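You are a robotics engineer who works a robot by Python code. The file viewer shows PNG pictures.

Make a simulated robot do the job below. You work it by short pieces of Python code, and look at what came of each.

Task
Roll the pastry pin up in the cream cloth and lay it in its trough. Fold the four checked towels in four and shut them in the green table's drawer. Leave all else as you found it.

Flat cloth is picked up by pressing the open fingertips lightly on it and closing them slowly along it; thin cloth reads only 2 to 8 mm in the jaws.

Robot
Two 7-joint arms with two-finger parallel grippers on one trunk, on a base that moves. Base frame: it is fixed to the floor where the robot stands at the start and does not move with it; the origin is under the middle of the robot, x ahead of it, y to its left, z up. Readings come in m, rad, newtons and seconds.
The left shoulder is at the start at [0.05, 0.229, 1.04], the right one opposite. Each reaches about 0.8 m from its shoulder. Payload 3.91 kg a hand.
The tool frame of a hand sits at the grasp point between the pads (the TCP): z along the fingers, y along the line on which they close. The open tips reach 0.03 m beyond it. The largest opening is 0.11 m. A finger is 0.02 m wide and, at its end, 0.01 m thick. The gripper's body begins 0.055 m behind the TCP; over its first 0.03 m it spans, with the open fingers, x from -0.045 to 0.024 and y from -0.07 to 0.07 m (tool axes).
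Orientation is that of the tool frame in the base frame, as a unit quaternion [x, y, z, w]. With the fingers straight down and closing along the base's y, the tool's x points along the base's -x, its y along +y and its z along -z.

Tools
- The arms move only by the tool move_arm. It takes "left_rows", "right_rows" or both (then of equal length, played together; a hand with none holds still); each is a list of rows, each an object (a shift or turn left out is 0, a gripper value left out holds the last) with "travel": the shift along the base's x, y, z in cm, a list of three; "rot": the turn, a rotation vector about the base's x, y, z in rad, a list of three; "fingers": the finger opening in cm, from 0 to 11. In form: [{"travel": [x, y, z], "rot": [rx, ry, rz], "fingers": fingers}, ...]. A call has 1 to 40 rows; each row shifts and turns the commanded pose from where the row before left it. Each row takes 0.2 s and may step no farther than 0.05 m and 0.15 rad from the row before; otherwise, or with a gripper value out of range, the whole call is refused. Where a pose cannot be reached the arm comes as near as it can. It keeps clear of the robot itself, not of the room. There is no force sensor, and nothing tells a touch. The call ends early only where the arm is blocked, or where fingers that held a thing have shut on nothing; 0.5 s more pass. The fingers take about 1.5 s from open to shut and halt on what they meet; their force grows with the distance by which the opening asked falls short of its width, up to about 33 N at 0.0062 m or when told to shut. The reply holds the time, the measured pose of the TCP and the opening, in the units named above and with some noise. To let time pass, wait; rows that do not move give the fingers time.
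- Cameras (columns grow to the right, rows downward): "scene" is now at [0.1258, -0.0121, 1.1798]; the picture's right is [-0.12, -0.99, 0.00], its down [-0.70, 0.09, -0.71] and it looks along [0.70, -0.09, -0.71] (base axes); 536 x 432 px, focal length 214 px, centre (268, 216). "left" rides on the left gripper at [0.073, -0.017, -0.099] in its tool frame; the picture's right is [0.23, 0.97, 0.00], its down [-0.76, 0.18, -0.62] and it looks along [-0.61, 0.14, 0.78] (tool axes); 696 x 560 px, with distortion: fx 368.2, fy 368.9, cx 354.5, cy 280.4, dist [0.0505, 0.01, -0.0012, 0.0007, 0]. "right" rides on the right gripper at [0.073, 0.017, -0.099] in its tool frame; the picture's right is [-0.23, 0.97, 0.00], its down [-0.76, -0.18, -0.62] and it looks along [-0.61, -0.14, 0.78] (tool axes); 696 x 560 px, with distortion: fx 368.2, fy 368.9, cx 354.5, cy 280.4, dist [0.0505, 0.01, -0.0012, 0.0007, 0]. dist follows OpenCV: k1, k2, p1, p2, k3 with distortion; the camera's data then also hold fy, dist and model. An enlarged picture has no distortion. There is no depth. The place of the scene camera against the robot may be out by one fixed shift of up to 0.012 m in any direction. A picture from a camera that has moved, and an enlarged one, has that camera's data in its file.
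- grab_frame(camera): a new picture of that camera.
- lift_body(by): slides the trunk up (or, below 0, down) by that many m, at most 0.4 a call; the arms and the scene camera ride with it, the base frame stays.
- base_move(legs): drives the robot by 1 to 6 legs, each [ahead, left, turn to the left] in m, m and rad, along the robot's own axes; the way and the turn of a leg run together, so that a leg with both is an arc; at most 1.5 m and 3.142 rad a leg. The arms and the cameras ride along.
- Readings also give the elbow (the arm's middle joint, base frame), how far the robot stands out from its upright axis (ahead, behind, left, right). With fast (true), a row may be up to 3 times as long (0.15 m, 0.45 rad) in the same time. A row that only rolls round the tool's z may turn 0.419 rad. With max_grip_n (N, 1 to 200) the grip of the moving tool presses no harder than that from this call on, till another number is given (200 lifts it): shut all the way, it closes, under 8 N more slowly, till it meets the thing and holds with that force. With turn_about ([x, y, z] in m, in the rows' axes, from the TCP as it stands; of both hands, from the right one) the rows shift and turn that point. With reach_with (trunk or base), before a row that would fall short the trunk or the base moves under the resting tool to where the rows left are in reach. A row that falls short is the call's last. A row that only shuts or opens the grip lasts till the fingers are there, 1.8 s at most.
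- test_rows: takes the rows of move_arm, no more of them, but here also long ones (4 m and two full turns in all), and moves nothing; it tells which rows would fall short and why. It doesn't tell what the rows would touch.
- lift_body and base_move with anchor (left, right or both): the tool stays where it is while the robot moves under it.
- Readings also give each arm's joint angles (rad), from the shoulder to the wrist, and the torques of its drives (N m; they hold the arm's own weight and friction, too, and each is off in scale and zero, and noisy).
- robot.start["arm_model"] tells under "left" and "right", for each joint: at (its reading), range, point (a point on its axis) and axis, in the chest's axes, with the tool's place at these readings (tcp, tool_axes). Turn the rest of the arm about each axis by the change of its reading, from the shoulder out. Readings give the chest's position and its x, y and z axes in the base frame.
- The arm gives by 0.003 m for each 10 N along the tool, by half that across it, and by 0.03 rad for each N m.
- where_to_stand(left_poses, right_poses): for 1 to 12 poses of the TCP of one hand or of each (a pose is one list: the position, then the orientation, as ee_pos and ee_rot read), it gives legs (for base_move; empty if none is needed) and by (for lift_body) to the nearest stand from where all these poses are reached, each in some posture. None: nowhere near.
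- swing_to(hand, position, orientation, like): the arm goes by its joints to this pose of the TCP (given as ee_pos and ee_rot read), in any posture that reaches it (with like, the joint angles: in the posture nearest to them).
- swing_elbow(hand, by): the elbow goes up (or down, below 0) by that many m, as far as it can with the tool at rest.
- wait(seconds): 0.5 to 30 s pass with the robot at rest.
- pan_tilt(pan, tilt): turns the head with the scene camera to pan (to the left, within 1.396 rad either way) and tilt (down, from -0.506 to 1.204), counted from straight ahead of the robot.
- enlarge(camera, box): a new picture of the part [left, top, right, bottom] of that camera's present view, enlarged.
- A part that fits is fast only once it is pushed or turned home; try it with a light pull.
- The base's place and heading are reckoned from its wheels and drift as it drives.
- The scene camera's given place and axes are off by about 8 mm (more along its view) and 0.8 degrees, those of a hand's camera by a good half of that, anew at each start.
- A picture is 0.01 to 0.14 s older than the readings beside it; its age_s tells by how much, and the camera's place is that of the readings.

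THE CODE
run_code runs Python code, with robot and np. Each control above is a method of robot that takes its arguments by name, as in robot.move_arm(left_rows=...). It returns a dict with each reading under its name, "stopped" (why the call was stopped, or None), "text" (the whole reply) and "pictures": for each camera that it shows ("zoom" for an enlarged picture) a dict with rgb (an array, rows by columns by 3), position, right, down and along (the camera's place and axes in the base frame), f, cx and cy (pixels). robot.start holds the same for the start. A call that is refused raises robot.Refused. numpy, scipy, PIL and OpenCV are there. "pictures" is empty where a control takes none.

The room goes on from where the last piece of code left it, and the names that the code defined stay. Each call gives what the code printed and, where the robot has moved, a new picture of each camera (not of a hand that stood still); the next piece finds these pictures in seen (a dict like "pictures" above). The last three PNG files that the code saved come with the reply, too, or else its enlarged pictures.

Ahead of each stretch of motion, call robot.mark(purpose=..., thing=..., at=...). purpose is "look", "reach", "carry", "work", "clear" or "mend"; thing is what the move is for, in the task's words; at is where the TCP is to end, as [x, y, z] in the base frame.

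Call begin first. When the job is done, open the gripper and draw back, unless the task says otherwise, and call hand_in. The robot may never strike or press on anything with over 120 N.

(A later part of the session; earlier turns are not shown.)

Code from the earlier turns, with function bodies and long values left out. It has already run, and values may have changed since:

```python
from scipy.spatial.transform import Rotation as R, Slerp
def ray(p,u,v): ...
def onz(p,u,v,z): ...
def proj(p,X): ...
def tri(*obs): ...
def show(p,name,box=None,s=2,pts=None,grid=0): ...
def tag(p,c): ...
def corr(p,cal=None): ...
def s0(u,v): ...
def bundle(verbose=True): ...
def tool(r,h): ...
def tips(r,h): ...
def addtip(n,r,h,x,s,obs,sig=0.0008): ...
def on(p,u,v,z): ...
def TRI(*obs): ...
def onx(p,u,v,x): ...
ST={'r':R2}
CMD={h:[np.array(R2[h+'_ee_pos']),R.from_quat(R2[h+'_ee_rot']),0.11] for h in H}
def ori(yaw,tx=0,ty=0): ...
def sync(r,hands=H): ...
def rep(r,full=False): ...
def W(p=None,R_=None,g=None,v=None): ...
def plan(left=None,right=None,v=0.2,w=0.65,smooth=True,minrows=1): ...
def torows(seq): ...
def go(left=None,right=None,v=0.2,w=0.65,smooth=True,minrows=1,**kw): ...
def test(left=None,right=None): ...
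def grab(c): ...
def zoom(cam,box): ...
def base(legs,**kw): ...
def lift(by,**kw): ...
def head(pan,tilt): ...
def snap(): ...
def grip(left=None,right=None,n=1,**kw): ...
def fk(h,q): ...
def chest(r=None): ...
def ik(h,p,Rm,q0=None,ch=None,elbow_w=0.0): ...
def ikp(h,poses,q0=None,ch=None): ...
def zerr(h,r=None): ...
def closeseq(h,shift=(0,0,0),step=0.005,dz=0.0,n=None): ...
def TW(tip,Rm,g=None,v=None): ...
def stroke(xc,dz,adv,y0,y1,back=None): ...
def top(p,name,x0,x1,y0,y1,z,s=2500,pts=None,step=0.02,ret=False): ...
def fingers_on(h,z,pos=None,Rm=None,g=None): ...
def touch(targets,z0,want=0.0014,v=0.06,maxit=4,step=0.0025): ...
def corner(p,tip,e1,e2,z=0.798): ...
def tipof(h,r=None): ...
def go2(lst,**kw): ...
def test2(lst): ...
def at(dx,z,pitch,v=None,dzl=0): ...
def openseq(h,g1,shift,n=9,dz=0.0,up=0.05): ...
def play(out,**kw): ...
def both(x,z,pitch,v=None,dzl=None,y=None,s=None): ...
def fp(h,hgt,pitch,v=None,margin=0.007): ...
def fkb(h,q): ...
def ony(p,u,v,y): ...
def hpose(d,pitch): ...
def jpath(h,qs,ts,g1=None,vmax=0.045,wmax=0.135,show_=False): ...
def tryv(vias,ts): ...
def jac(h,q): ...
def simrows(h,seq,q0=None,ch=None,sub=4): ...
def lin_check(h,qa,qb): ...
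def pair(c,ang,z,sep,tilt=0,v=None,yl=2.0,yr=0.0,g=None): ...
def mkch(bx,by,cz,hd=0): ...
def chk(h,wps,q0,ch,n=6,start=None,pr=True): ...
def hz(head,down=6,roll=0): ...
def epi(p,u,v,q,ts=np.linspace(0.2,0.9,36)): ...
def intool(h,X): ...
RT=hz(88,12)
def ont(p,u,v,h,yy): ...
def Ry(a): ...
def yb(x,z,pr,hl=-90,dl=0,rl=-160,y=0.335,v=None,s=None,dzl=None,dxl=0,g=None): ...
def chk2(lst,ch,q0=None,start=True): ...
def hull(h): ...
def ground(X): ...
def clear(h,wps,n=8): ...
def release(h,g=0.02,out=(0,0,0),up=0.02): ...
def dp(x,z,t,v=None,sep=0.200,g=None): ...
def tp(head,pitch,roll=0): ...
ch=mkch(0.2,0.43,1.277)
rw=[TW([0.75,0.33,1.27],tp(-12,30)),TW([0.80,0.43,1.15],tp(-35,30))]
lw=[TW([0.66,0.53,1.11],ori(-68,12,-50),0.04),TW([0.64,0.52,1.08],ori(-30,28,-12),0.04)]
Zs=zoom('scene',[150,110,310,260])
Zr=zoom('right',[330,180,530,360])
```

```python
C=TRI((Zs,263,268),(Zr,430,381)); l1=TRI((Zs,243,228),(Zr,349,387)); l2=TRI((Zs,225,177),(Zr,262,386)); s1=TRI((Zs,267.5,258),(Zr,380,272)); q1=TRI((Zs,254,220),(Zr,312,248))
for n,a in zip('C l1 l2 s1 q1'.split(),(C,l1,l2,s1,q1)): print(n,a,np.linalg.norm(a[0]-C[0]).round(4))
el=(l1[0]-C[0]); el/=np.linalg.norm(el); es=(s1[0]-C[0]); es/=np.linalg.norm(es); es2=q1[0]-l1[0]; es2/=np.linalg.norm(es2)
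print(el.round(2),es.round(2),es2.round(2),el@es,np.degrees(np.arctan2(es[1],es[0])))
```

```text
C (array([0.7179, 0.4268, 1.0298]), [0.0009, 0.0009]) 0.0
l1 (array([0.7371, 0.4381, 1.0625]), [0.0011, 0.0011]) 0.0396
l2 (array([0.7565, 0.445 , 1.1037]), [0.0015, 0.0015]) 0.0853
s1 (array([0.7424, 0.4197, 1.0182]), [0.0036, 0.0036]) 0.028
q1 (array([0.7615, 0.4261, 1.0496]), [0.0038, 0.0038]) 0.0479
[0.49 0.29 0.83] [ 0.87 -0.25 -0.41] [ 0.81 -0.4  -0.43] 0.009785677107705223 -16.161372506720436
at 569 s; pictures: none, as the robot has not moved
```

```python
G=C[0]+0.024*np.array([0.85,-0.3,-0.42])+0.015*el
for hd,dn,rl in ((-8,36,-15),(-15,40,-15),(0,32,-15)):
    Rm=hz(hd,dn,rl); f=Rm.apply([0,0,1]); print(hd,dn,Rm.apply([0,1,0]).round(2))
    chk('left',[TW(G-0.065*f,Rm),TW(G,Rm)],ST['r']['left_joint angles'],chest(),start=dict(p=CMD['left'][0],R=CMD['left'][1]))
Rm=hz(-8,36,-15); f=Rm.apply([0,0,1]); test(left=[TW(G-0.065*f,Rm),TW(G,Rm)])
```

```text
-8 36 [ 0.02 -0.98  0.21]
  left [0.669 0.435 1.088] [ 1.51  0.35 -1.78  2.07 -2.68  1.49  1.99] [np.float64(0.0), np.float64(0.0), array([0.546, 0.75 , 1.254])]
  left [0.722 0.427 1.05 ] [ 1.45  0.31 -1.82  1.84 -2.73  1.31  1.95] [np.float64(0.0), np.float64(0.0), array([0.548, 0.739, 1.236])]
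-15 40 [-0.09 -0.98  0.2 ]
  left [0.675 0.443 1.093] [ 1.55  0.44 -1.76  2.08 -2.58  1.33  1.84] [np.float64(0.0), np.float64(0.0), array([0.538, 0.777, 1.266])]
  left [0.723 0.43  1.051] [ 1.47  0.38 -1.8   1.85 -2.64  1.17  1.8 ] [np.float64(0.0), np.float64(0.0), array([0.543, 0.757, 1.243])]
0 32 [ 0.14 -0.97  0.22]
  left [0.665 0.424 1.082] [ 1.48  0.23 -1.8   2.01 -2.74  1.67  2.12] [np.float64(0.0), np.float64(0.0), array([0.554, 0.714, 1.243])]
  left [0.72  0.424 1.048] [ 1.44  0.23 -1.85  1.8  -2.79  1.47  2.08] [np.float64(0.0), np.float64(0.0), array([0.552, 0.713, 1.23 ])]
every row is in reach
at 569 s; pictures: scene
```

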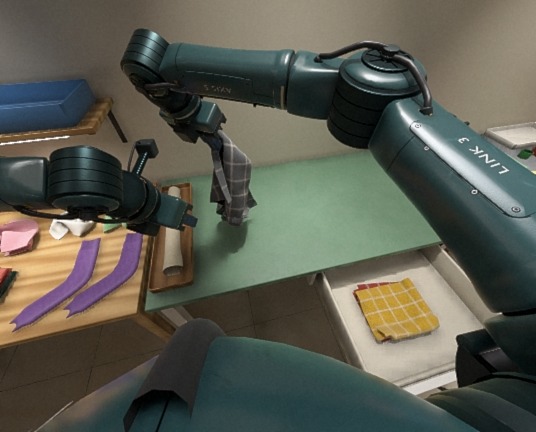

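```python
Rm=hz(-10,34,-18); f=Rm.apply([0,0,1]); test(left=[TW(G-0.06*f,Rm),TW(G,Rm)])
robot.mark(purpose='reach',thing='grey checked towel, hanging corner',at=list(G-0.03*f))
go(left=[TW(G-0.06*f,Rm,0.036)],v=0.12)
Zl=zoom('left',[230,20,530,280]); show(Zl,'a.png',s=1.3,grid=50)
Zr=zoom('right',[350,200,550,380]); show(Zr,'b.png',s=1.3,grid=50)
```

```text
every row is in reach
t 571.8 stopped=None base=[0.2012, 0.4297, 0.0] chest z 1.275
 left [0.6726 0.4378 1.0829] err [0.5 1.  0.5] mm, 0.003 rad, grip 0.0365, q [1.49, 0.38, -1.79, 2.08, -2.75, 1.46, 2.02]
 right [0.7876 0.4393 1.1776] err [-0.1  0.7  1.6] mm, 0.004 rad, grip 0.0024, q [1.74, -0.04, -1.62, 1.05, -1.92, 1.67, 1.66]
 ! left joints allow a turn about the tool's z of: [5.934, -1.222]
at 572 s; pictures: scene, left, a.png, b.png
```

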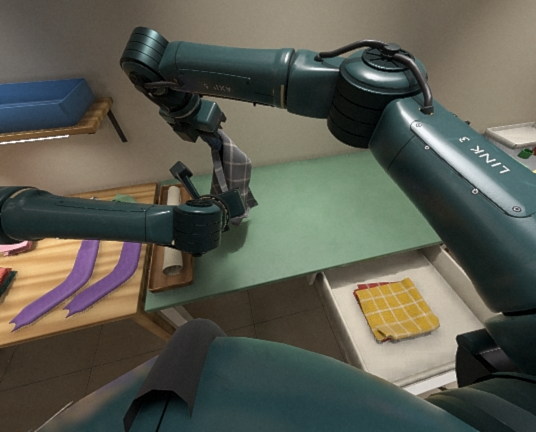

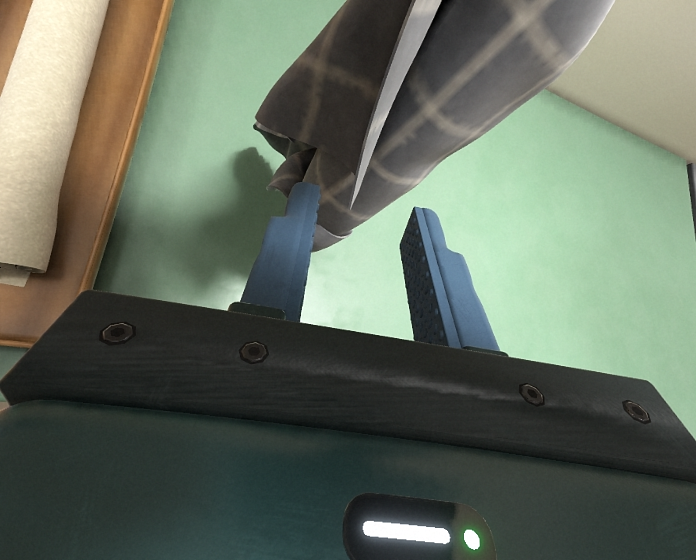

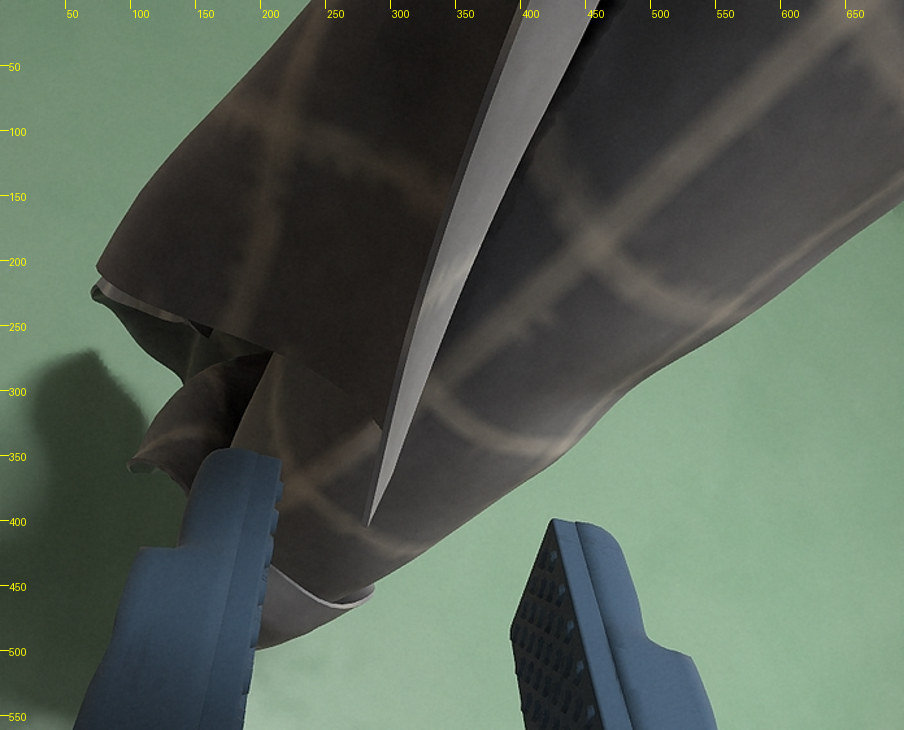

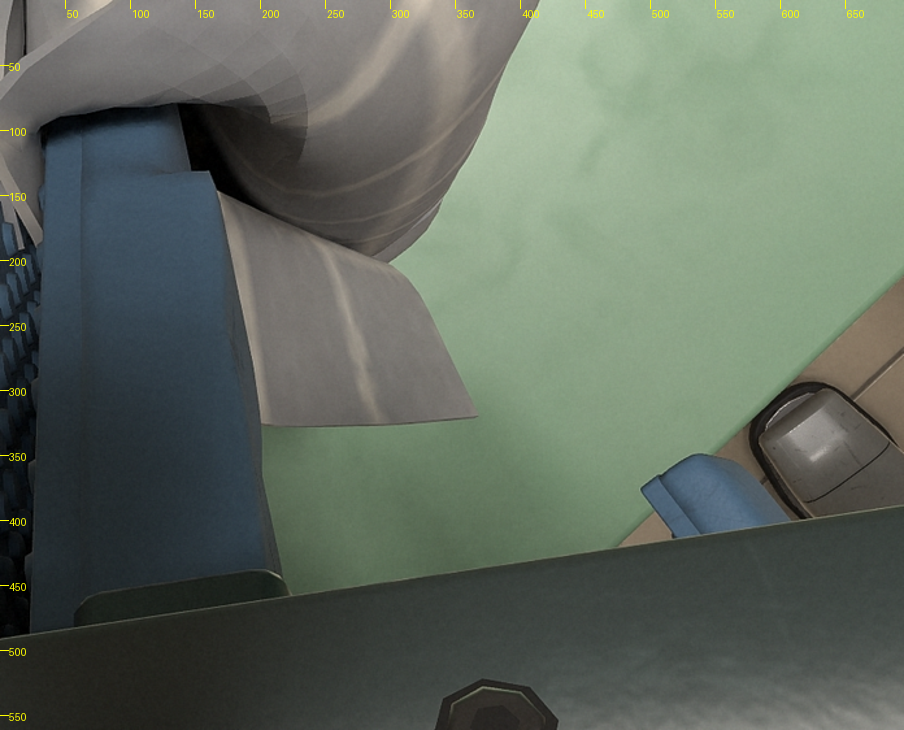

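```python
C2=TRI((Zl,283,405),(Zr,368,320)); l2=TRI((Zl,326,228),(Zr,288,325)); s2=TRI((Zl,301,362),(Zr,318,212))
for a in (C2,l2,s2): print(a,intool('left',a[0]).round(4))
print(intool('left',C[0]).round(4), intool('left',TRI((Zl,425,400),(Zr,493,375))[0]).round(4))
```

```text
(array([0.7187, 0.4269, 1.0311]), [0.001, 0.001]) [-0.0157 -0.0033  0.0382]
(array([0.7386, 0.4372, 1.0676]), [0.0009, 0.0009]) [ 0.0268 -0.0038  0.0325]
(array([0.742 , 0.4173, 1.0137]), [0.0009, 0.0009]) [-0.018   0.0016  0.0683]
[-0.0172 -0.0036  0.0383] [0.0088 0.0189 0.0047]
at 572 s; pictures: none, as the robot has not moved
```

```python
Rm=CMD['left'][1]; p0=CMD['left'][0].copy()
go(left=[W(p0+Rm.apply([-0.001,-0.001,0.062]),None,0.028)],v=0.07)
grip(left=0)
Zl=zoom('left',[230,60,530,320]); show(Zl,'a.png',s=1.3,grid=50)
```

```text
t 573.7 stopped=None base=[0.2012, 0.4297, 0.0] chest z 1.277
 left [0.723  0.4291 1.0479] err [0.9 0.4 1.2] mm, 0.004 rad, grip 0.0300, q [1.44, 0.34, -1.82, 1.85, -2.8, 1.28, 1.99]
 right [0.7876 0.4392 1.1776] err [-0.1  0.6  1.6] mm, 0.004 rad, grip 0.0024, q [1.74, -0.04, -1.62, 1.05, -1.92, 1.67, 1.67]
 ! left joints allow a turn about the tool's z of: [5.76, -1.047]
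t 574.8 stopped=None base=[0.2012, 0.4297, 0.0] chest z 1.277
 left [0.723  0.4295 1.0479] err [0.9 0.8 1.2] mm, 0.004 rad, grip 0.0019, q [1.44, 0.34, -1.82, 1.86, -2.8, 1.28, 1.99]
 right [0.7876 0.4393 1.1776] err [-0.1  0.7  1.6] mm, 0.004 rad, grip 0.0024, q [1.74, -0.04, -1.62, 1.05, -1.92, 1.67, 1.67]
 ! left joints allow a turn about the tool's z of: [5.76, -1.047]
at 576 s; pictures: scene, left, a.png
```

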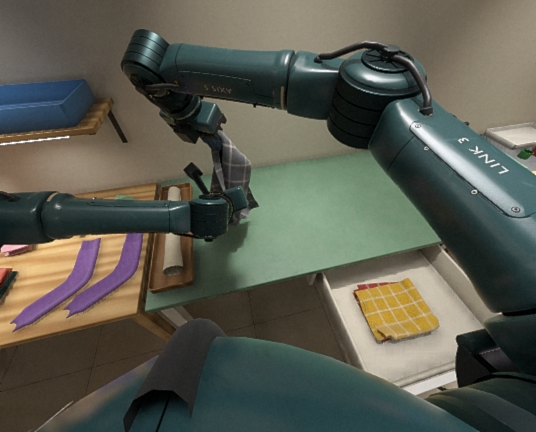

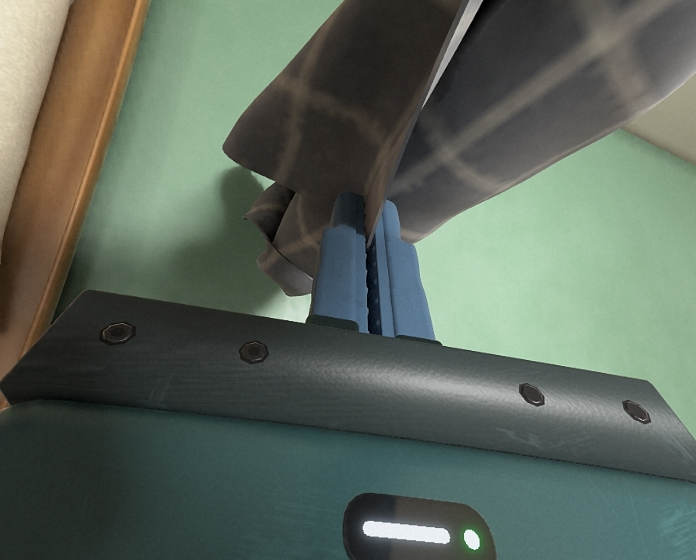

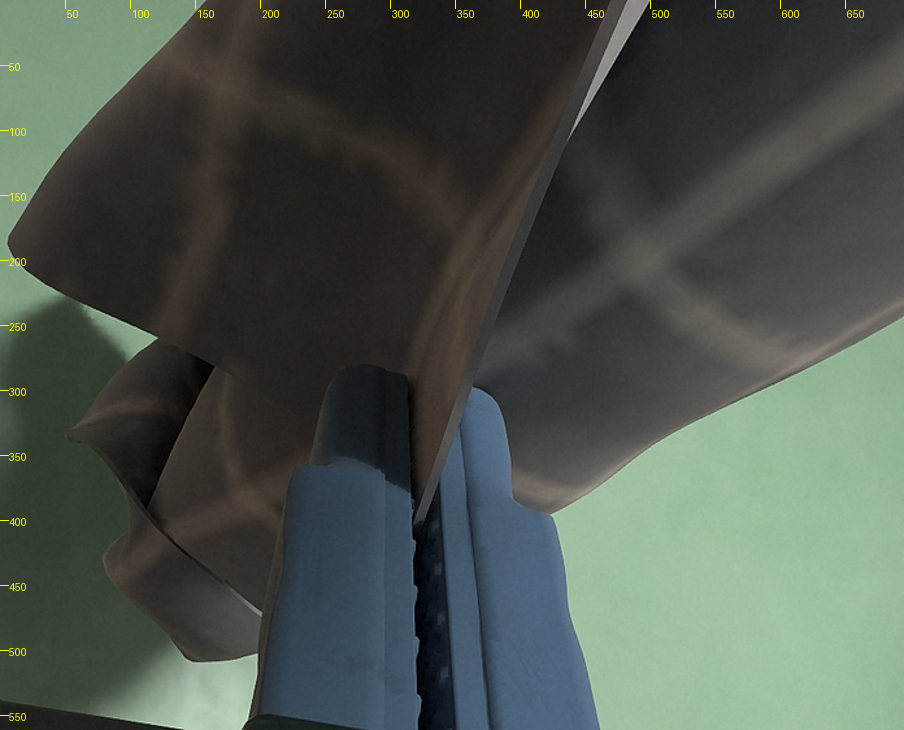

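```python
rw=[TW([0.795,0.40,1.19],tp(-25,30),0.045),TW([0.75,0.28,1.22],ori(10,20,15),0.05),TW([0.71,0.27,1.26],ori(55,10,45),0.055),TW([0.70,0.33,1.30],RT,0.055)]
lw=[TW([0.745,0.428,1.035],hz(-10,38,-22)),TW([0.73,0.46,1.07],ori(30,25,-8)),TW([0.705,0.47,1.21],ori(62,12,-28)),TW([0.69,0.445,1.33],hz(-92,45,-180))]
chk2(list(zip(lw,rw)),chest()); test(left=lw,right=rw)
```

```text
left [0.722 0.432 1.053] [ 1.44  0.35 -1.78  1.86 -2.7   1.28  1.99] [np.float64(0.0), np.float64(0.0), array([0.544, 0.75 , 1.235])]
  left [0.717 0.464 1.097] [ 1.5   0.43 -1.52  1.74 -2.02  1.36  1.86] [np.float64(0.0), np.float64(0.0), array([0.538, 0.773, 1.259])]
  left [0.699 0.484 1.236] [ 1.57  0.57 -1.18  1.67 -1.5   1.43  2.2 ] [np.float64(0.0), np.float64(0.0), array([0.521, 0.812, 1.285])]
  left [0.691 0.466 1.351] [ 1.67  0.47 -1.02  1.38 -1.13  1.52  2.6 ] [np.float64(0.0), np.float64(0.0), array([0.531, 0.787, 1.316])]
  right [0.781 0.406 1.216] [ 1.8   0.13 -1.57  1.25 -1.89  1.65  1.52] [np.float64(0.0), np.float64(0.0), array([0.552, 0.185, 1.347])]
  right [0.74  0.272 1.247] [ 1.73  0.73 -1.33  1.62 -1.55  1.48  0.73] [np.float64(0.0), np.float64(0.0), array([0.489, 0.011, 1.319])]
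  right [0.705 0.249 1.281] [ 1.52  0.92 -1.06  1.59 -1.11  1.39 -0.23] [np.float64(0.0), np.float64(0.0), array([ 0.452, -0.032,  1.277])]
  right [0.699 0.301 1.306] [ 1.19  0.83 -0.78  1.58 -0.79  1.16 -0.9 ] [np.float64(0.0), np.float64(0.0), array([ 0.459, -0.016,  1.209])]
every row is in reach
at 576 s; pictures: scene
```

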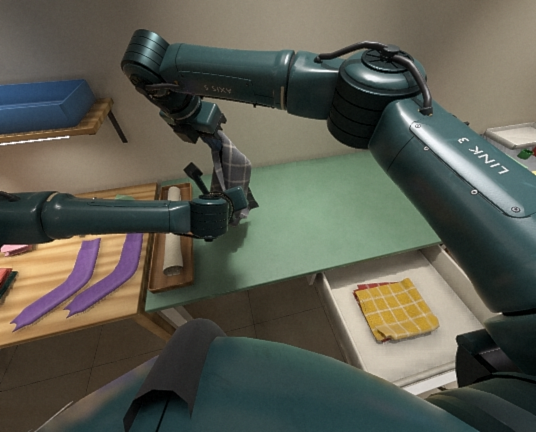

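```python
robot.mark(purpose='work',thing='grey checked towel, hang it by a flat corner',at=[0.691,0.466,1.351])
grip(right=0.04)
go(left=lw,right=rw,v=0.2,w=0.7)
robot.wait(seconds=1.0)
Zr=zoom('right',[200,0,520,280]); show(Zr,'b.png',s=1.3,grid=50)
Zs=zoom('scene',[150,30,330,290]); show(Zs,'a.png',s=2,grid=50)
```

```text
t 576.7 stopped=None base=[0.2012, 0.4297, 0.0] chest z 1.277
 left [0.723  0.4295 1.0478] err [0.9 0.8 1.1] mm, 0.003 rad, grip 0.0019, q [1.43, 0.34, -1.82, 1.85, -2.8, 1.28, 1.99]
 right [0.7884 0.4392 1.1777] err [0.7 0.6 1.7] mm, 0.004 rad, grip 0.0402, q [1.74, -0.04, -1.62, 1.05, -1.92, 1.66, 1.66]
 ! right joints allow a turn about the tool's z of: [1.396, -4.712]
t 581.5 stopped=None base=[0.2012, 0.4297, 0.0] chest z 1.274
 left [0.691  0.4676 1.3531] err [0.3 1.4 1.9] mm, 0.004 rad, grip 0.0019, q [1.69, 0.47, -1.04, 1.37, -1.11, 1.52, 2.59]
 right [0.6999 0.3013 1.3079] err [0.9 0.6 1.7] mm, 0.004 rad, grip 0.0554, q [1.22, 0.83, -0.8, 1.58, -0.78, 1.15, -0.9]
 ! left joints allow a turn about the tool's z of: [5.585, -0.524] | right joints allow a turn about the tool's z of: [4.712, -2.269]
at 585 s; pictures: scene, right, left, b.png, a.png
```

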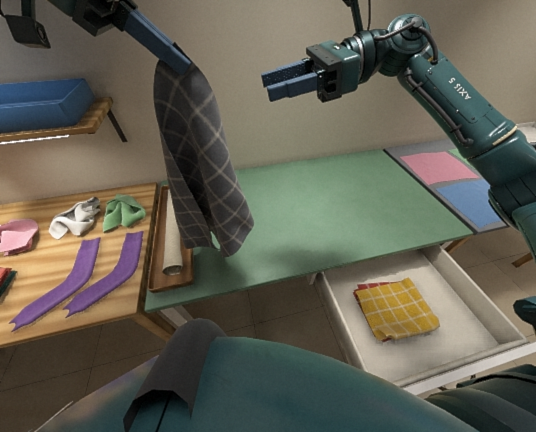

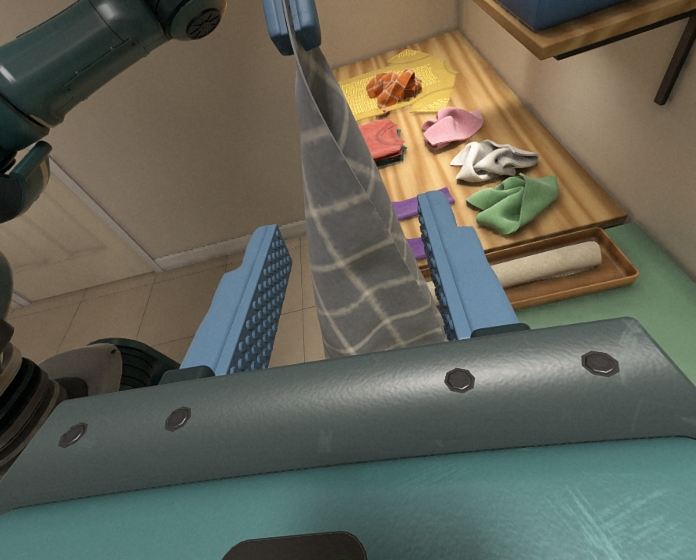

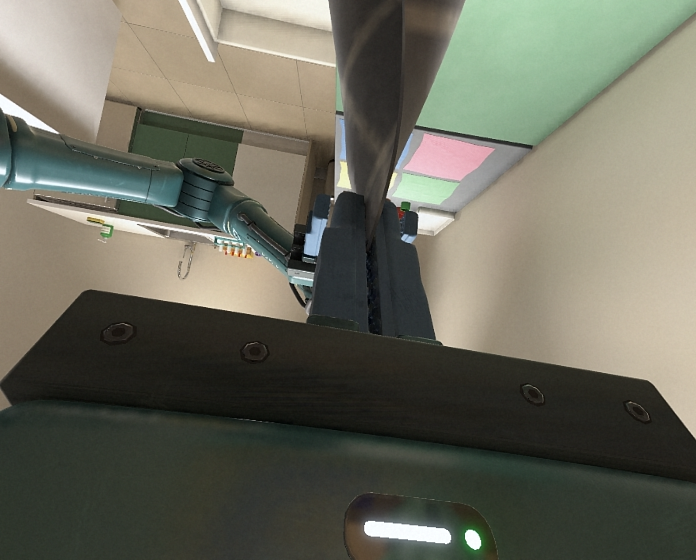

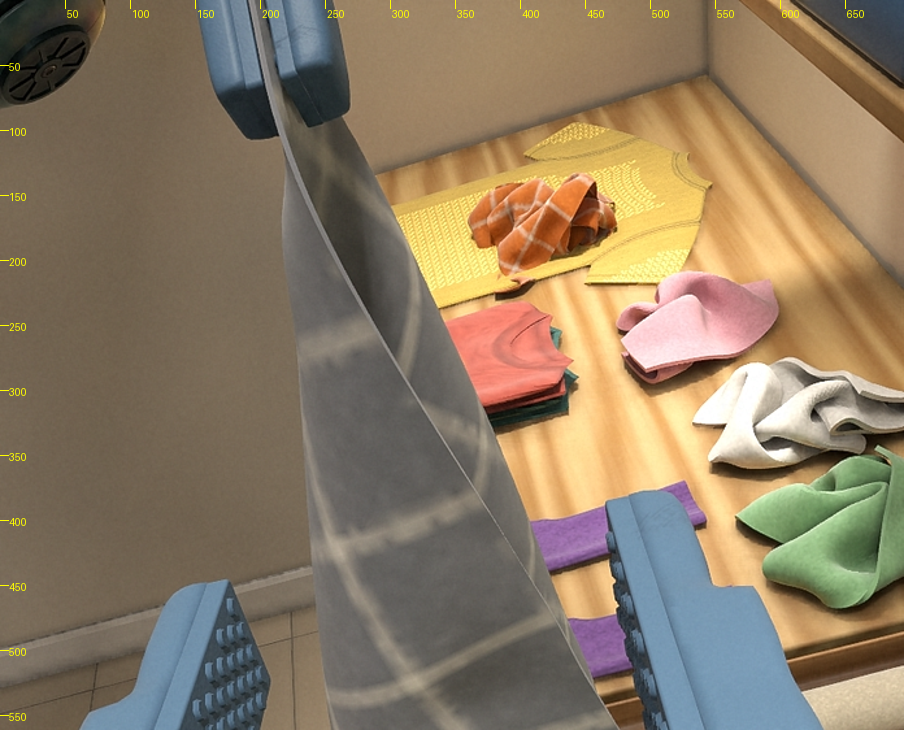

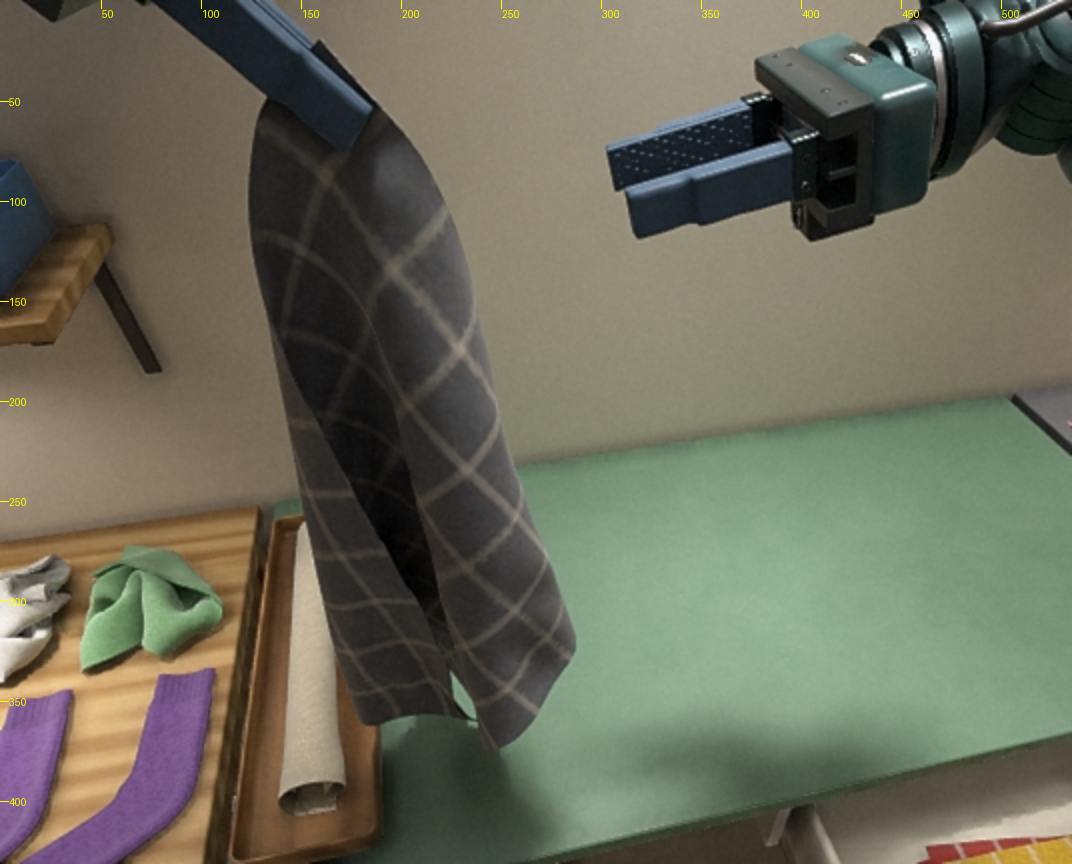

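```python
for uv,y in (((212,85),0.437),((245,185),0.42),((287,248),0.412),((365,380),0.41)):
    X=ony(corr(Zr),*uv,y); print(uv,X.round(3))
print(TRI((Zs,222,104),(Zr,285,250)),tipof('left'))
for uv in ((248,372),(185,361),(287,322)): print(onx(corr(Zs),*uv,0.69).round(3))
robot.mark(purpose='reach',thing='grey checked towel, second corner',at=[0.695,0.35,1.07])
go(right=[TW([0.699,0.40,1.30],RT,0.055),TW([0.698,0.445,1.298],RT,0.05),TW([0.695,0.445,1.295],RT,0.013)],v=0.1)
go(right=[TW([0.695,0.425,1.17],RT,0.013),TW([0.696,0.395,1.11],RT,0.013)],v=0.09)
Zr=zoom('right',[200,60,520,340]); show(Zr,'b.png',s=1.3,grid=50)
Zs=zoom('scene',[150,100,320,270]); show(Zs,'a.png',s=2,grid=50)
```

```text
(212, 85) [0.691 0.437 1.34 ]
(245, 185) [0.693 0.42  1.321]
(287, 248) [0.7   0.412 1.306]
(365, 380) [0.712 0.41  1.261]
(array([0.6952, 0.4187, 1.2972]), [0.0026, 0.0026]) [0.69028151 0.44643829 1.33184757]
[0.69  0.449 0.839]
[0.69  0.549 0.907]
[0.69  0.366 0.97 ]
t 588.4 stopped=None base=[0.2012, 0.4297, 0.0] chest z 1.277
 left [0.6911 0.4674 1.3526] err [0.4 1.2 1.4] mm, 0.007 rad, grip 0.0019, q [1.69, 0.48, -1.04, 1.37, -1.12, 1.51, 2.58]
 right [0.695  0.4163 1.3031] err [1.  0.6 1.9] mm, 0.004 rad, grip 0.0135, q [1.29, 0.64, -0.96, 1.64, -0.95, 0.92, -0.76]
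 ! right joints allow a turn about the tool's z of: [4.887, -2.443]
t 591.9 stopped=None base=[0.2012, 0.4297, 0.0] chest z 1.277
 left [0.6911 0.4674 1.3526] err [0.4 1.2 1.4] mm, 0.005 rad, grip 0.0019, q [1.69, 0.48, -1.04, 1.37, -1.12, 1.51, 2.58]
 right [0.6958 0.3664 1.1181] err [0.8 0.7 1.9] mm, 0.008 rad, grip 0.0135, q [0.85, 0.71, -0.9, 1.58, -0.89, 0.95, -1.24]
 ! right joints allow a turn about the tool's z of: [5.411, -1.92]
at 594 s; pictures: scene, right, b.png, a.png
```

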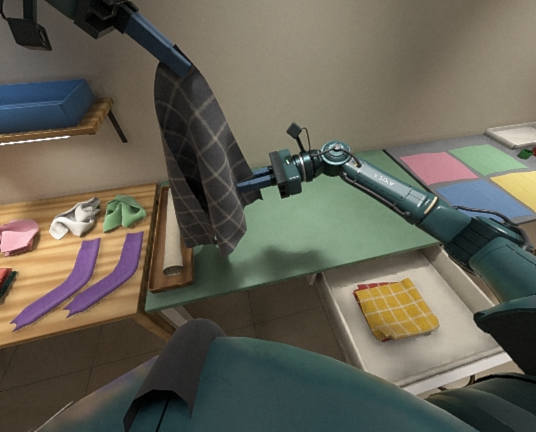

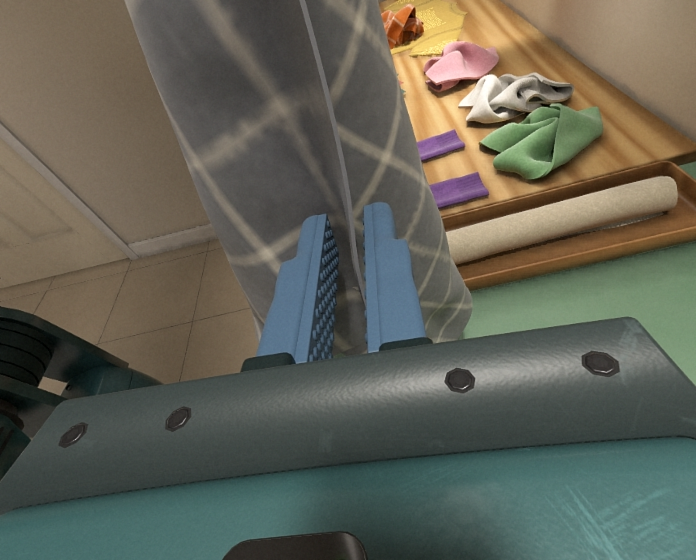

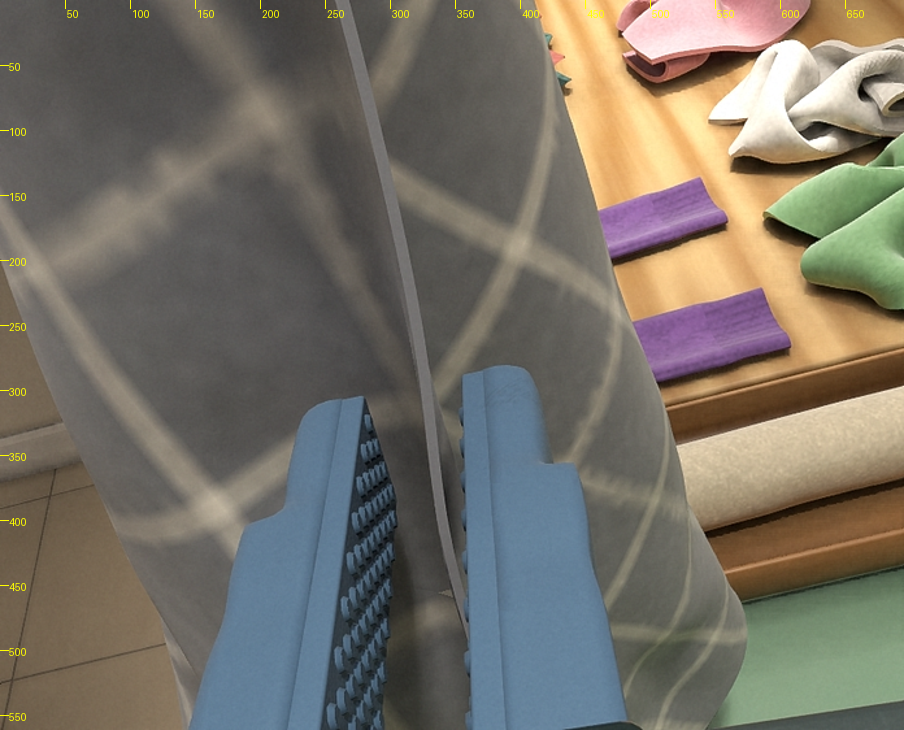

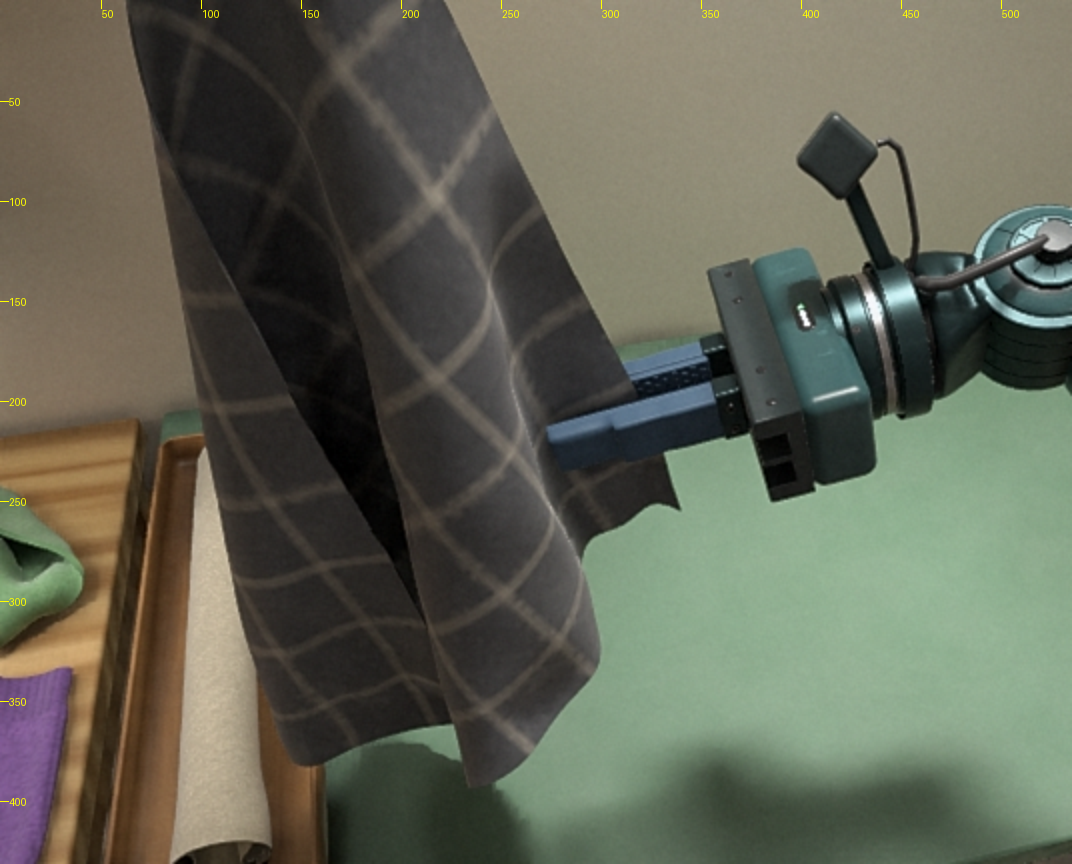

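```python
Zs=zoom('scene',[215,150,305,240]); show(Zs,'a.png',s=1.8,grid=50)
```

```text
at 595 s; pictures: a.png
```

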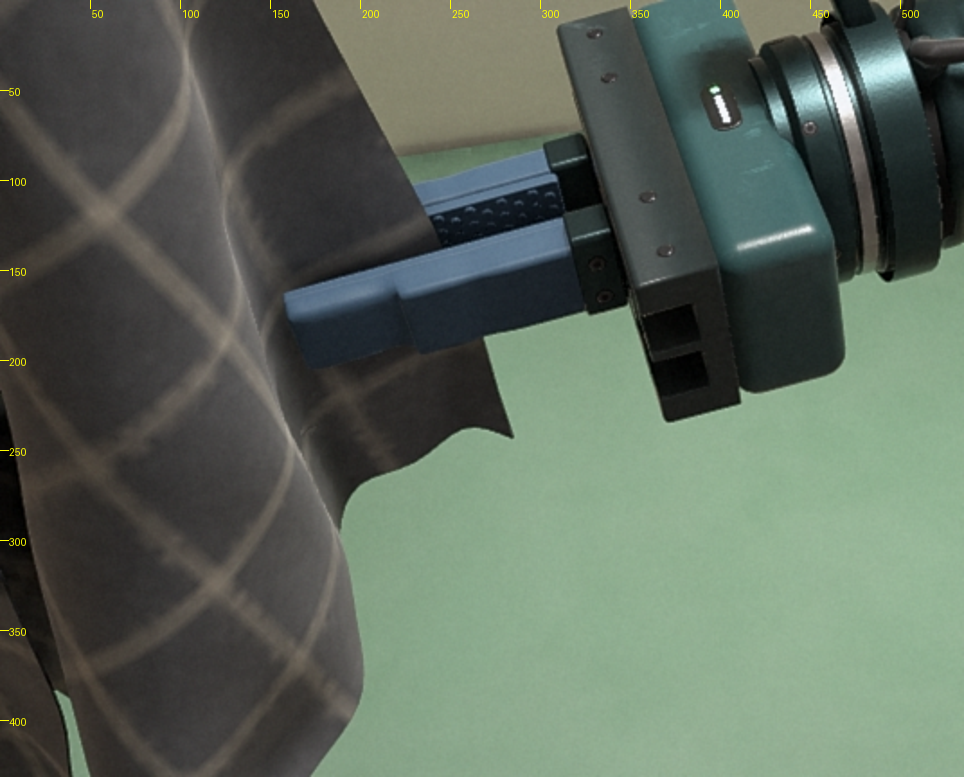

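```python
a=ont(Zs,173,205,'right',-0.017); off=a-[-0.01,-0.017,0]; print(off.round(4))
for n,uv,yy in (('corner',(285,243),0.004),('edge',(245,137),0.006),('hem',(262,238),0.011),('hem stripe',(216,260),0.008),('stripe edge',(267,184),0.007),('stripe6',(234,118),0.005)):
    print(n,(ont(Zs,*uv,'right',yy)-off).round(4))
```

```text
[-0.0082 -0.      0.0023]
corner [-0.0746  0.004  -0.0437]
edge [-0.0007  0.006  -0.0406]
hem [-0.0735  0.011  -0.0323]
hem stripe [-0.0775  0.008  -0.0053]
stripe edge [-0.0339  0.007  -0.0438]
stripe6 [ 0.0126  0.005  -0.0385]
at 595 s; pictures: none, as the robot has not moved
```

```python
Rm=CMD['right'][1]; p0=CMD['right'][0].copy()
go(right=[W(p0+Rm.apply([-0.054,0.002,-0.016]))],v=0.07)
grip(right=0)
Zs=zoom('scene',[215,160,305,250]); show(Zs,'a.png',s=1.8,grid=50)
print(tipof('left'),tipof('right'),np.linalg.norm(tipof('left')-tipof('right')))
```

```text
t 596.4 stopped=None base=[0.2012, 0.4297, 0.0] chest z 1.277
 left [0.691  0.4673 1.3527] err [0.3 1.1 1.5] mm, 0.005 rad, grip 0.0019, q [1.69, 0.48, -1.04, 1.37, -1.12, 1.51, 2.58]
 right [0.6966 0.3391 1.0681] err [0.6 0.4 1.4] mm, 0.006 rad, grip 0.0135, q [0.75, 0.72, -0.86, 1.49, -0.85, 1.01, -1.4]
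 ! right joints allow a turn about the tool's z of: [5.411, -1.745]
t 597.5 stopped=None base=[0.2012, 0.4297, 0.0] chest z 1.277
 left [0.691  0.4673 1.3527] err [0.3 1.1 1.5] mm, 0.005 rad, grip 0.0019, q [1.69, 0.48, -1.04, 1.37, -1.12, 1.51, 2.58]
 right [0.6968 0.3393 1.0686] err [0.8 0.6 1.9] mm, 0.008 rad, grip 0.0019, q [0.75, 0.72, -0.86, 1.49, -0.85, 1.01, -1.4]
 ! right joints allow a turn about the tool's z of: [5.411, -1.745]
[0.69026462 0.44612761 1.33145878] [0.69772223 0.36866718 1.06254044] 0.27995144072302797
at 598 s; pictures: scene, right, a.png
```

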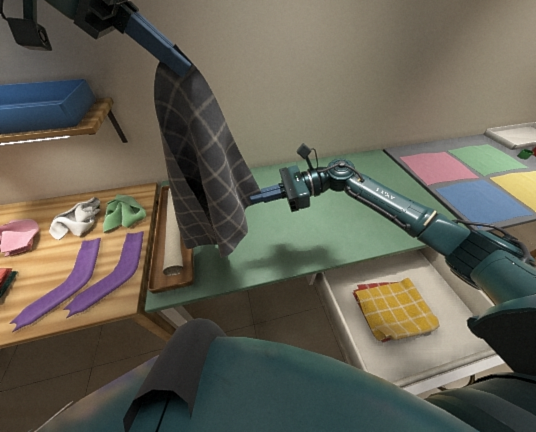

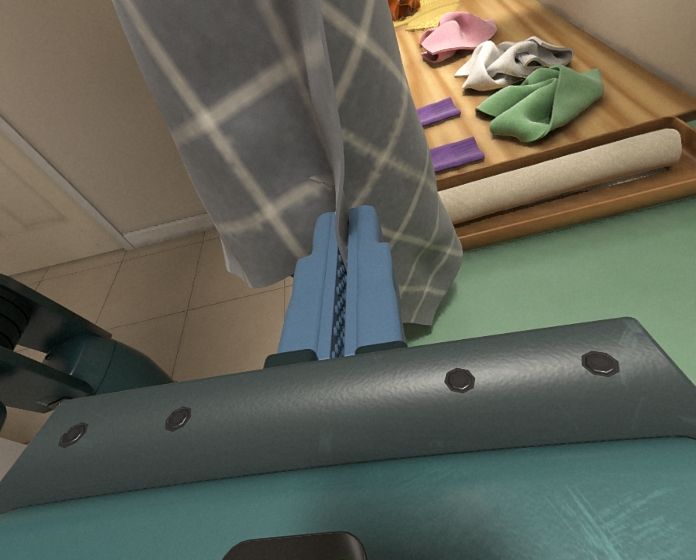

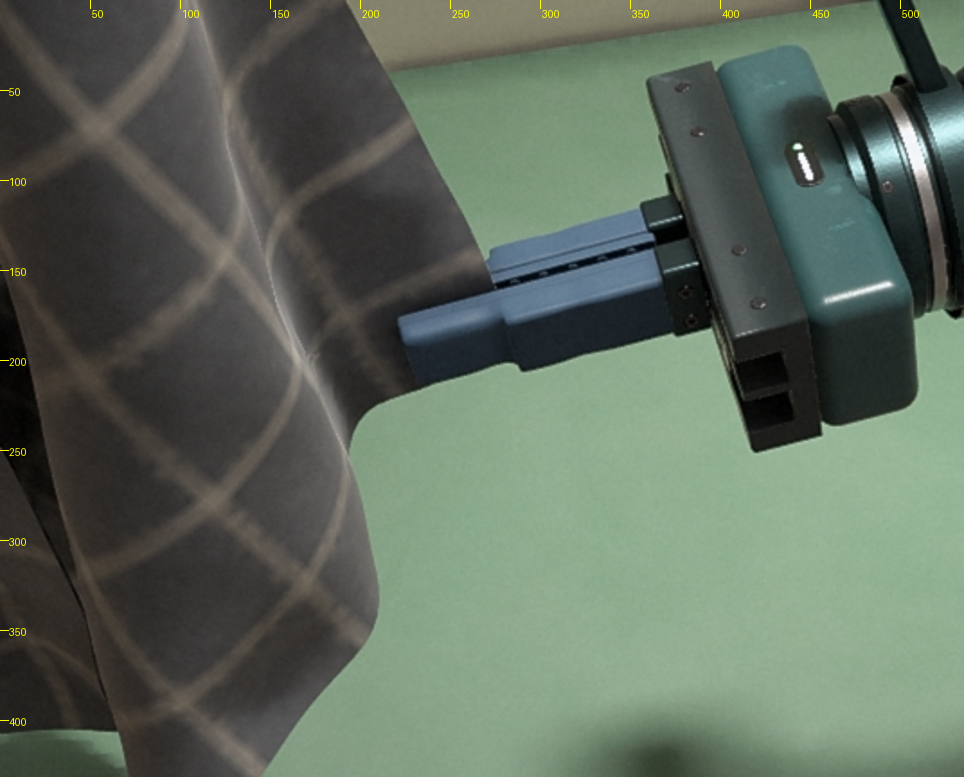

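```python
SEP=0.286; DZL=0.009; Y0=0.336
mid=(TW([0.66,0.475,1.295],hz(-91,22,-170)),TW([0.66,0.26,1.15],ori(89,10,42)))
lst=[mid,yb(0.61,1.235,18,y=Y0),yb(0.565,1.215,14,y=Y0)]
chk2(lst,chest()); test2(lst)
```

```text
left [0.66  0.503 1.306] [ 1.28  0.74 -0.83  1.73 -0.99  1.17  2.31] [np.float64(0.0), np.float64(0.0), array([0.481, 0.86 , 1.221])]
  left [0.61  0.509 1.244] [ 0.71  0.82 -0.58  2.   -0.84  0.87  1.82] [np.float64(0.0), np.float64(0.0), array([0.404, 0.881, 1.122])]
  left [0.565 0.509 1.224] [ 0.56  0.91 -0.54  2.16 -0.83  0.79  1.78] [np.float64(0.0), np.float64(0.0), array([0.368, 0.9  , 1.117])]
  right [0.655 0.24  1.172] [ 1.16  1.09 -0.94  1.9  -1.25  1.24 -0.83] [np.float64(0.0), np.float64(0.0), array([ 0.398, -0.064,  1.224])]
  right [0.601 0.193 1.264] [ 1.63  0.99 -1.03  2.1  -1.52  1.92 -0.48] [np.float64(0.0), np.float64(0.0), array([ 0.433, -0.046,  1.298])]
  right [0.558 0.193 1.244] [ 1.61  1.06 -1.01  2.23 -1.42  1.93 -0.39] [np.float64(0.0), np.float64(0.0), array([ 0.416, -0.058,  1.293])]
every row is in reach
at 598 s; pictures: scene
```

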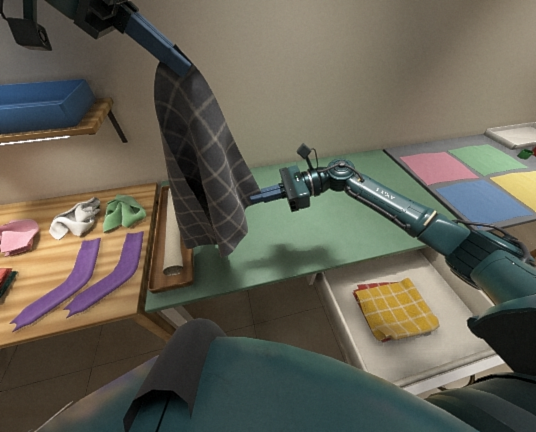

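```python
robot.mark(purpose='work',thing='grey checked towel, spread it out',at=[0.565,Y0,1.235])
go2(lst,v=0.15,w=0.55)
Zs=zoom('scene',[100,60,420,350]); show(Zs,'a.png',s=1.8,grid=50)
```

```text
t 601.4 stopped=None base=[0.2012, 0.4297, 0.0] chest z 1.277
 left [0.5654 0.5101 1.225 ] err [0.4 1.1 1. ] mm, 0.009 rad, grip 0.0019, q [0.58, 0.93, -0.56, 2.16, -0.81, 0.79, 1.77]
 right [0.5581 0.193  1.2457] err [ 0.4 -0.   1.6] mm, 0.005 rad, grip 0.0019, q [1.76, 1.09, -1.19, 2.23, -1.38, 1.84, -0.4]
 ! left joints allow a turn about the tool's z of: [5.061, -2.618] | right joints allow a turn about the tool's z of: [3.316, -2.618]
at 602 s; pictures: scene, right, left, a.png
```

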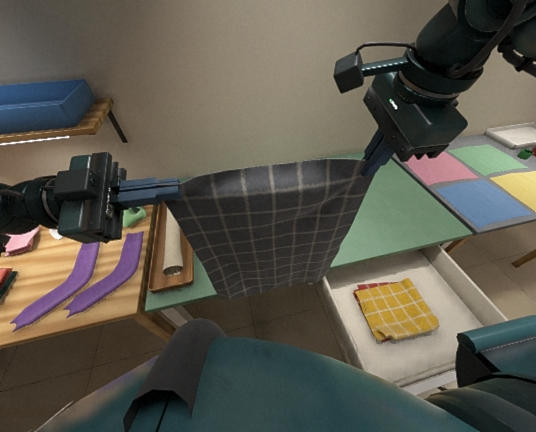

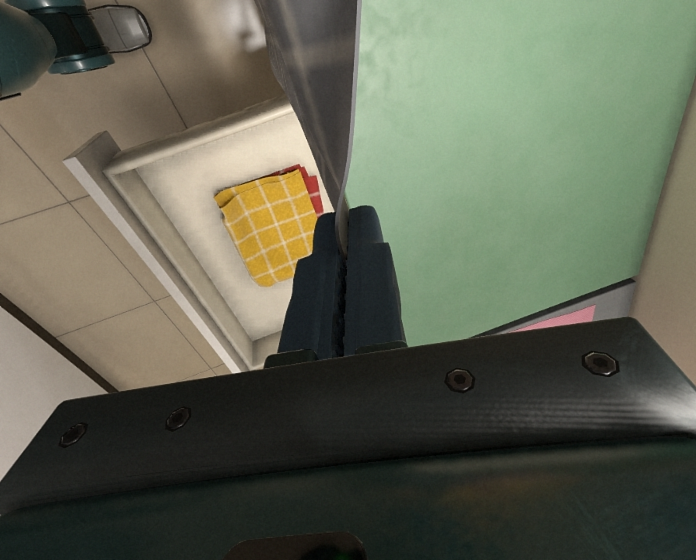

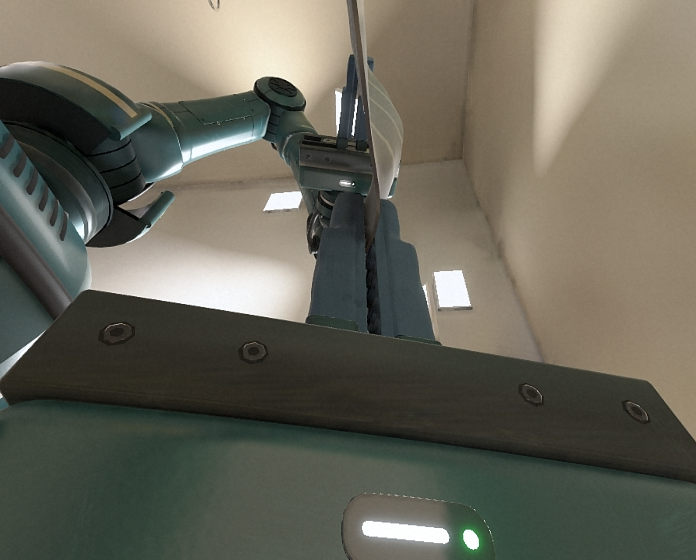

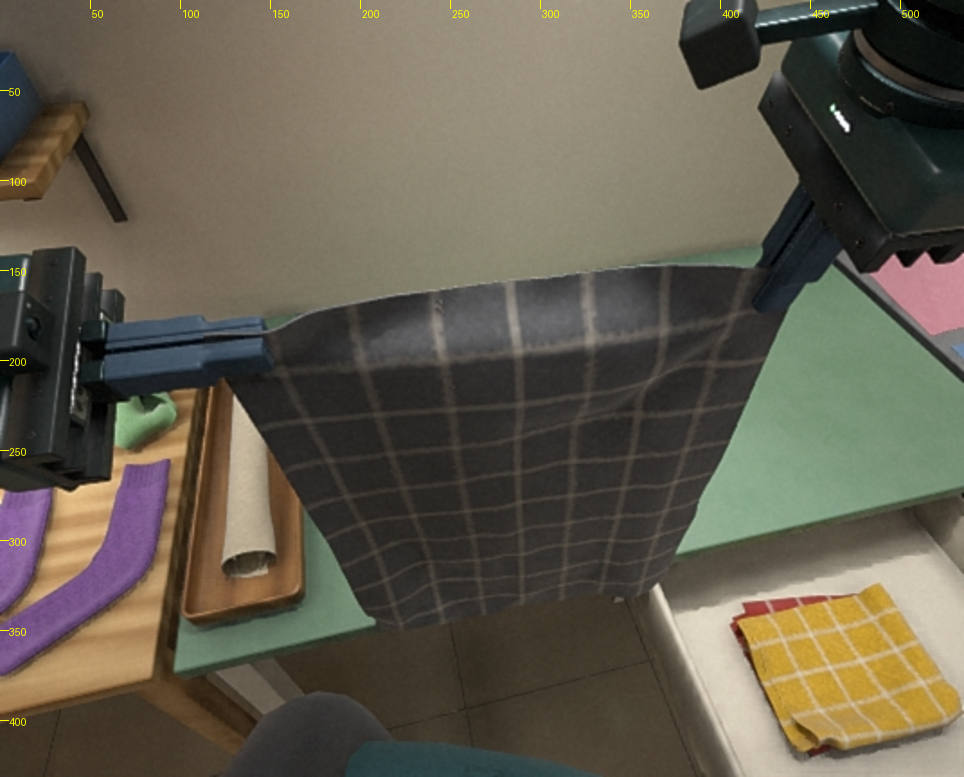

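```python
Zs=zoom('scene',[200,250,340,320]); show(Zs,'a.png',s=1.8,grid=50)
```

```text
at 604 s; pictures: a.png
```

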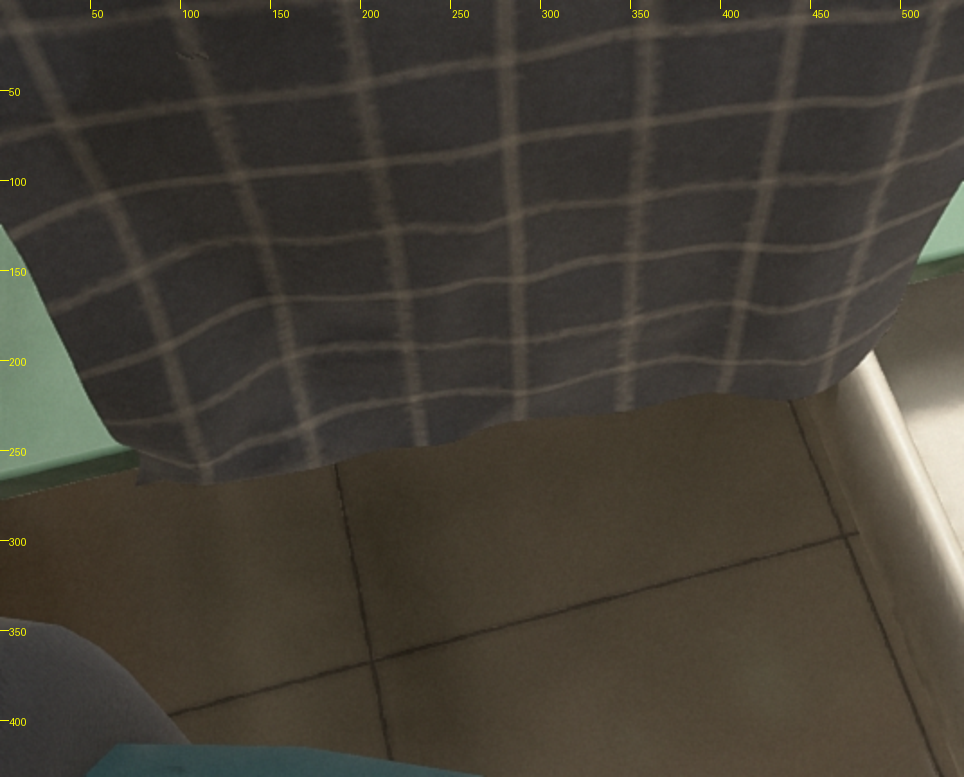

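```python
robot.mark(purpose='work',thing='grey checked towel, lay it out for the first fold',at=[0.86,Y0,1.04])
lift(-0.145)
lst=[yb(0.655,1.06,22,y=Y0),yb(0.76,1.005,30,hl=-82,y=Y0),yb(0.83,1.0,34,hl=-73,y=Y0),yb(0.872,1.022,36,hl=-68,y=Y0)]
test2(lst)
go2(lst,v=0.13)
Zs=zoom('scene',[170,110,390,300]); show(Zs,'a.png',s=1.8,grid=50)
top(Zs,'t.png',0.56,0.82,0.12,0.56,0.798,s=2200)
```

```text
t 606.4 stopped=None base=[0.2012, 0.4297, 0.0] chest z 1.133
 left [0.565  0.5101 1.0812] err [0. 0. 0.] mm, 0.000 rad, grip 0.0019, q [0.57, 0.92, -0.55, 2.16, -0.82, 0.8, 1.78]
 right [0.5578 0.1938 1.1015] err [0. 0. 0.] mm, 0.000 rad, grip 0.0019, q [1.77, 1.09, -1.19, 2.23, -1.38, 1.84, -0.4]
every row is in reach
t 610.0 stopped=None base=[0.2012, 0.4297, 0.0] chest z 1.133
 left [0.8615 0.5074 1.0301] err [ 0.7  0.6 -0.9] mm, 0.006 rad, grip 0.0019, q [1.0, 0.38, -0.7, 1.03, -0.94, 0.87, 1.46]
 right [0.8552 0.1929 1.0464] err [ 0.8 -0.1  0.1] mm, 0.008 rad, grip 0.0019, q [1.57, 0.68, -1.35, 1.36, -2.01, 1.3, -0.89]
 ! left joints allow a turn about the tool's z of: [4.538, -2.269] | right joints allow a turn about the tool's z of: [4.363, -2.094]
at 611 s; pictures: scene, right, left, a.png, t.png
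```

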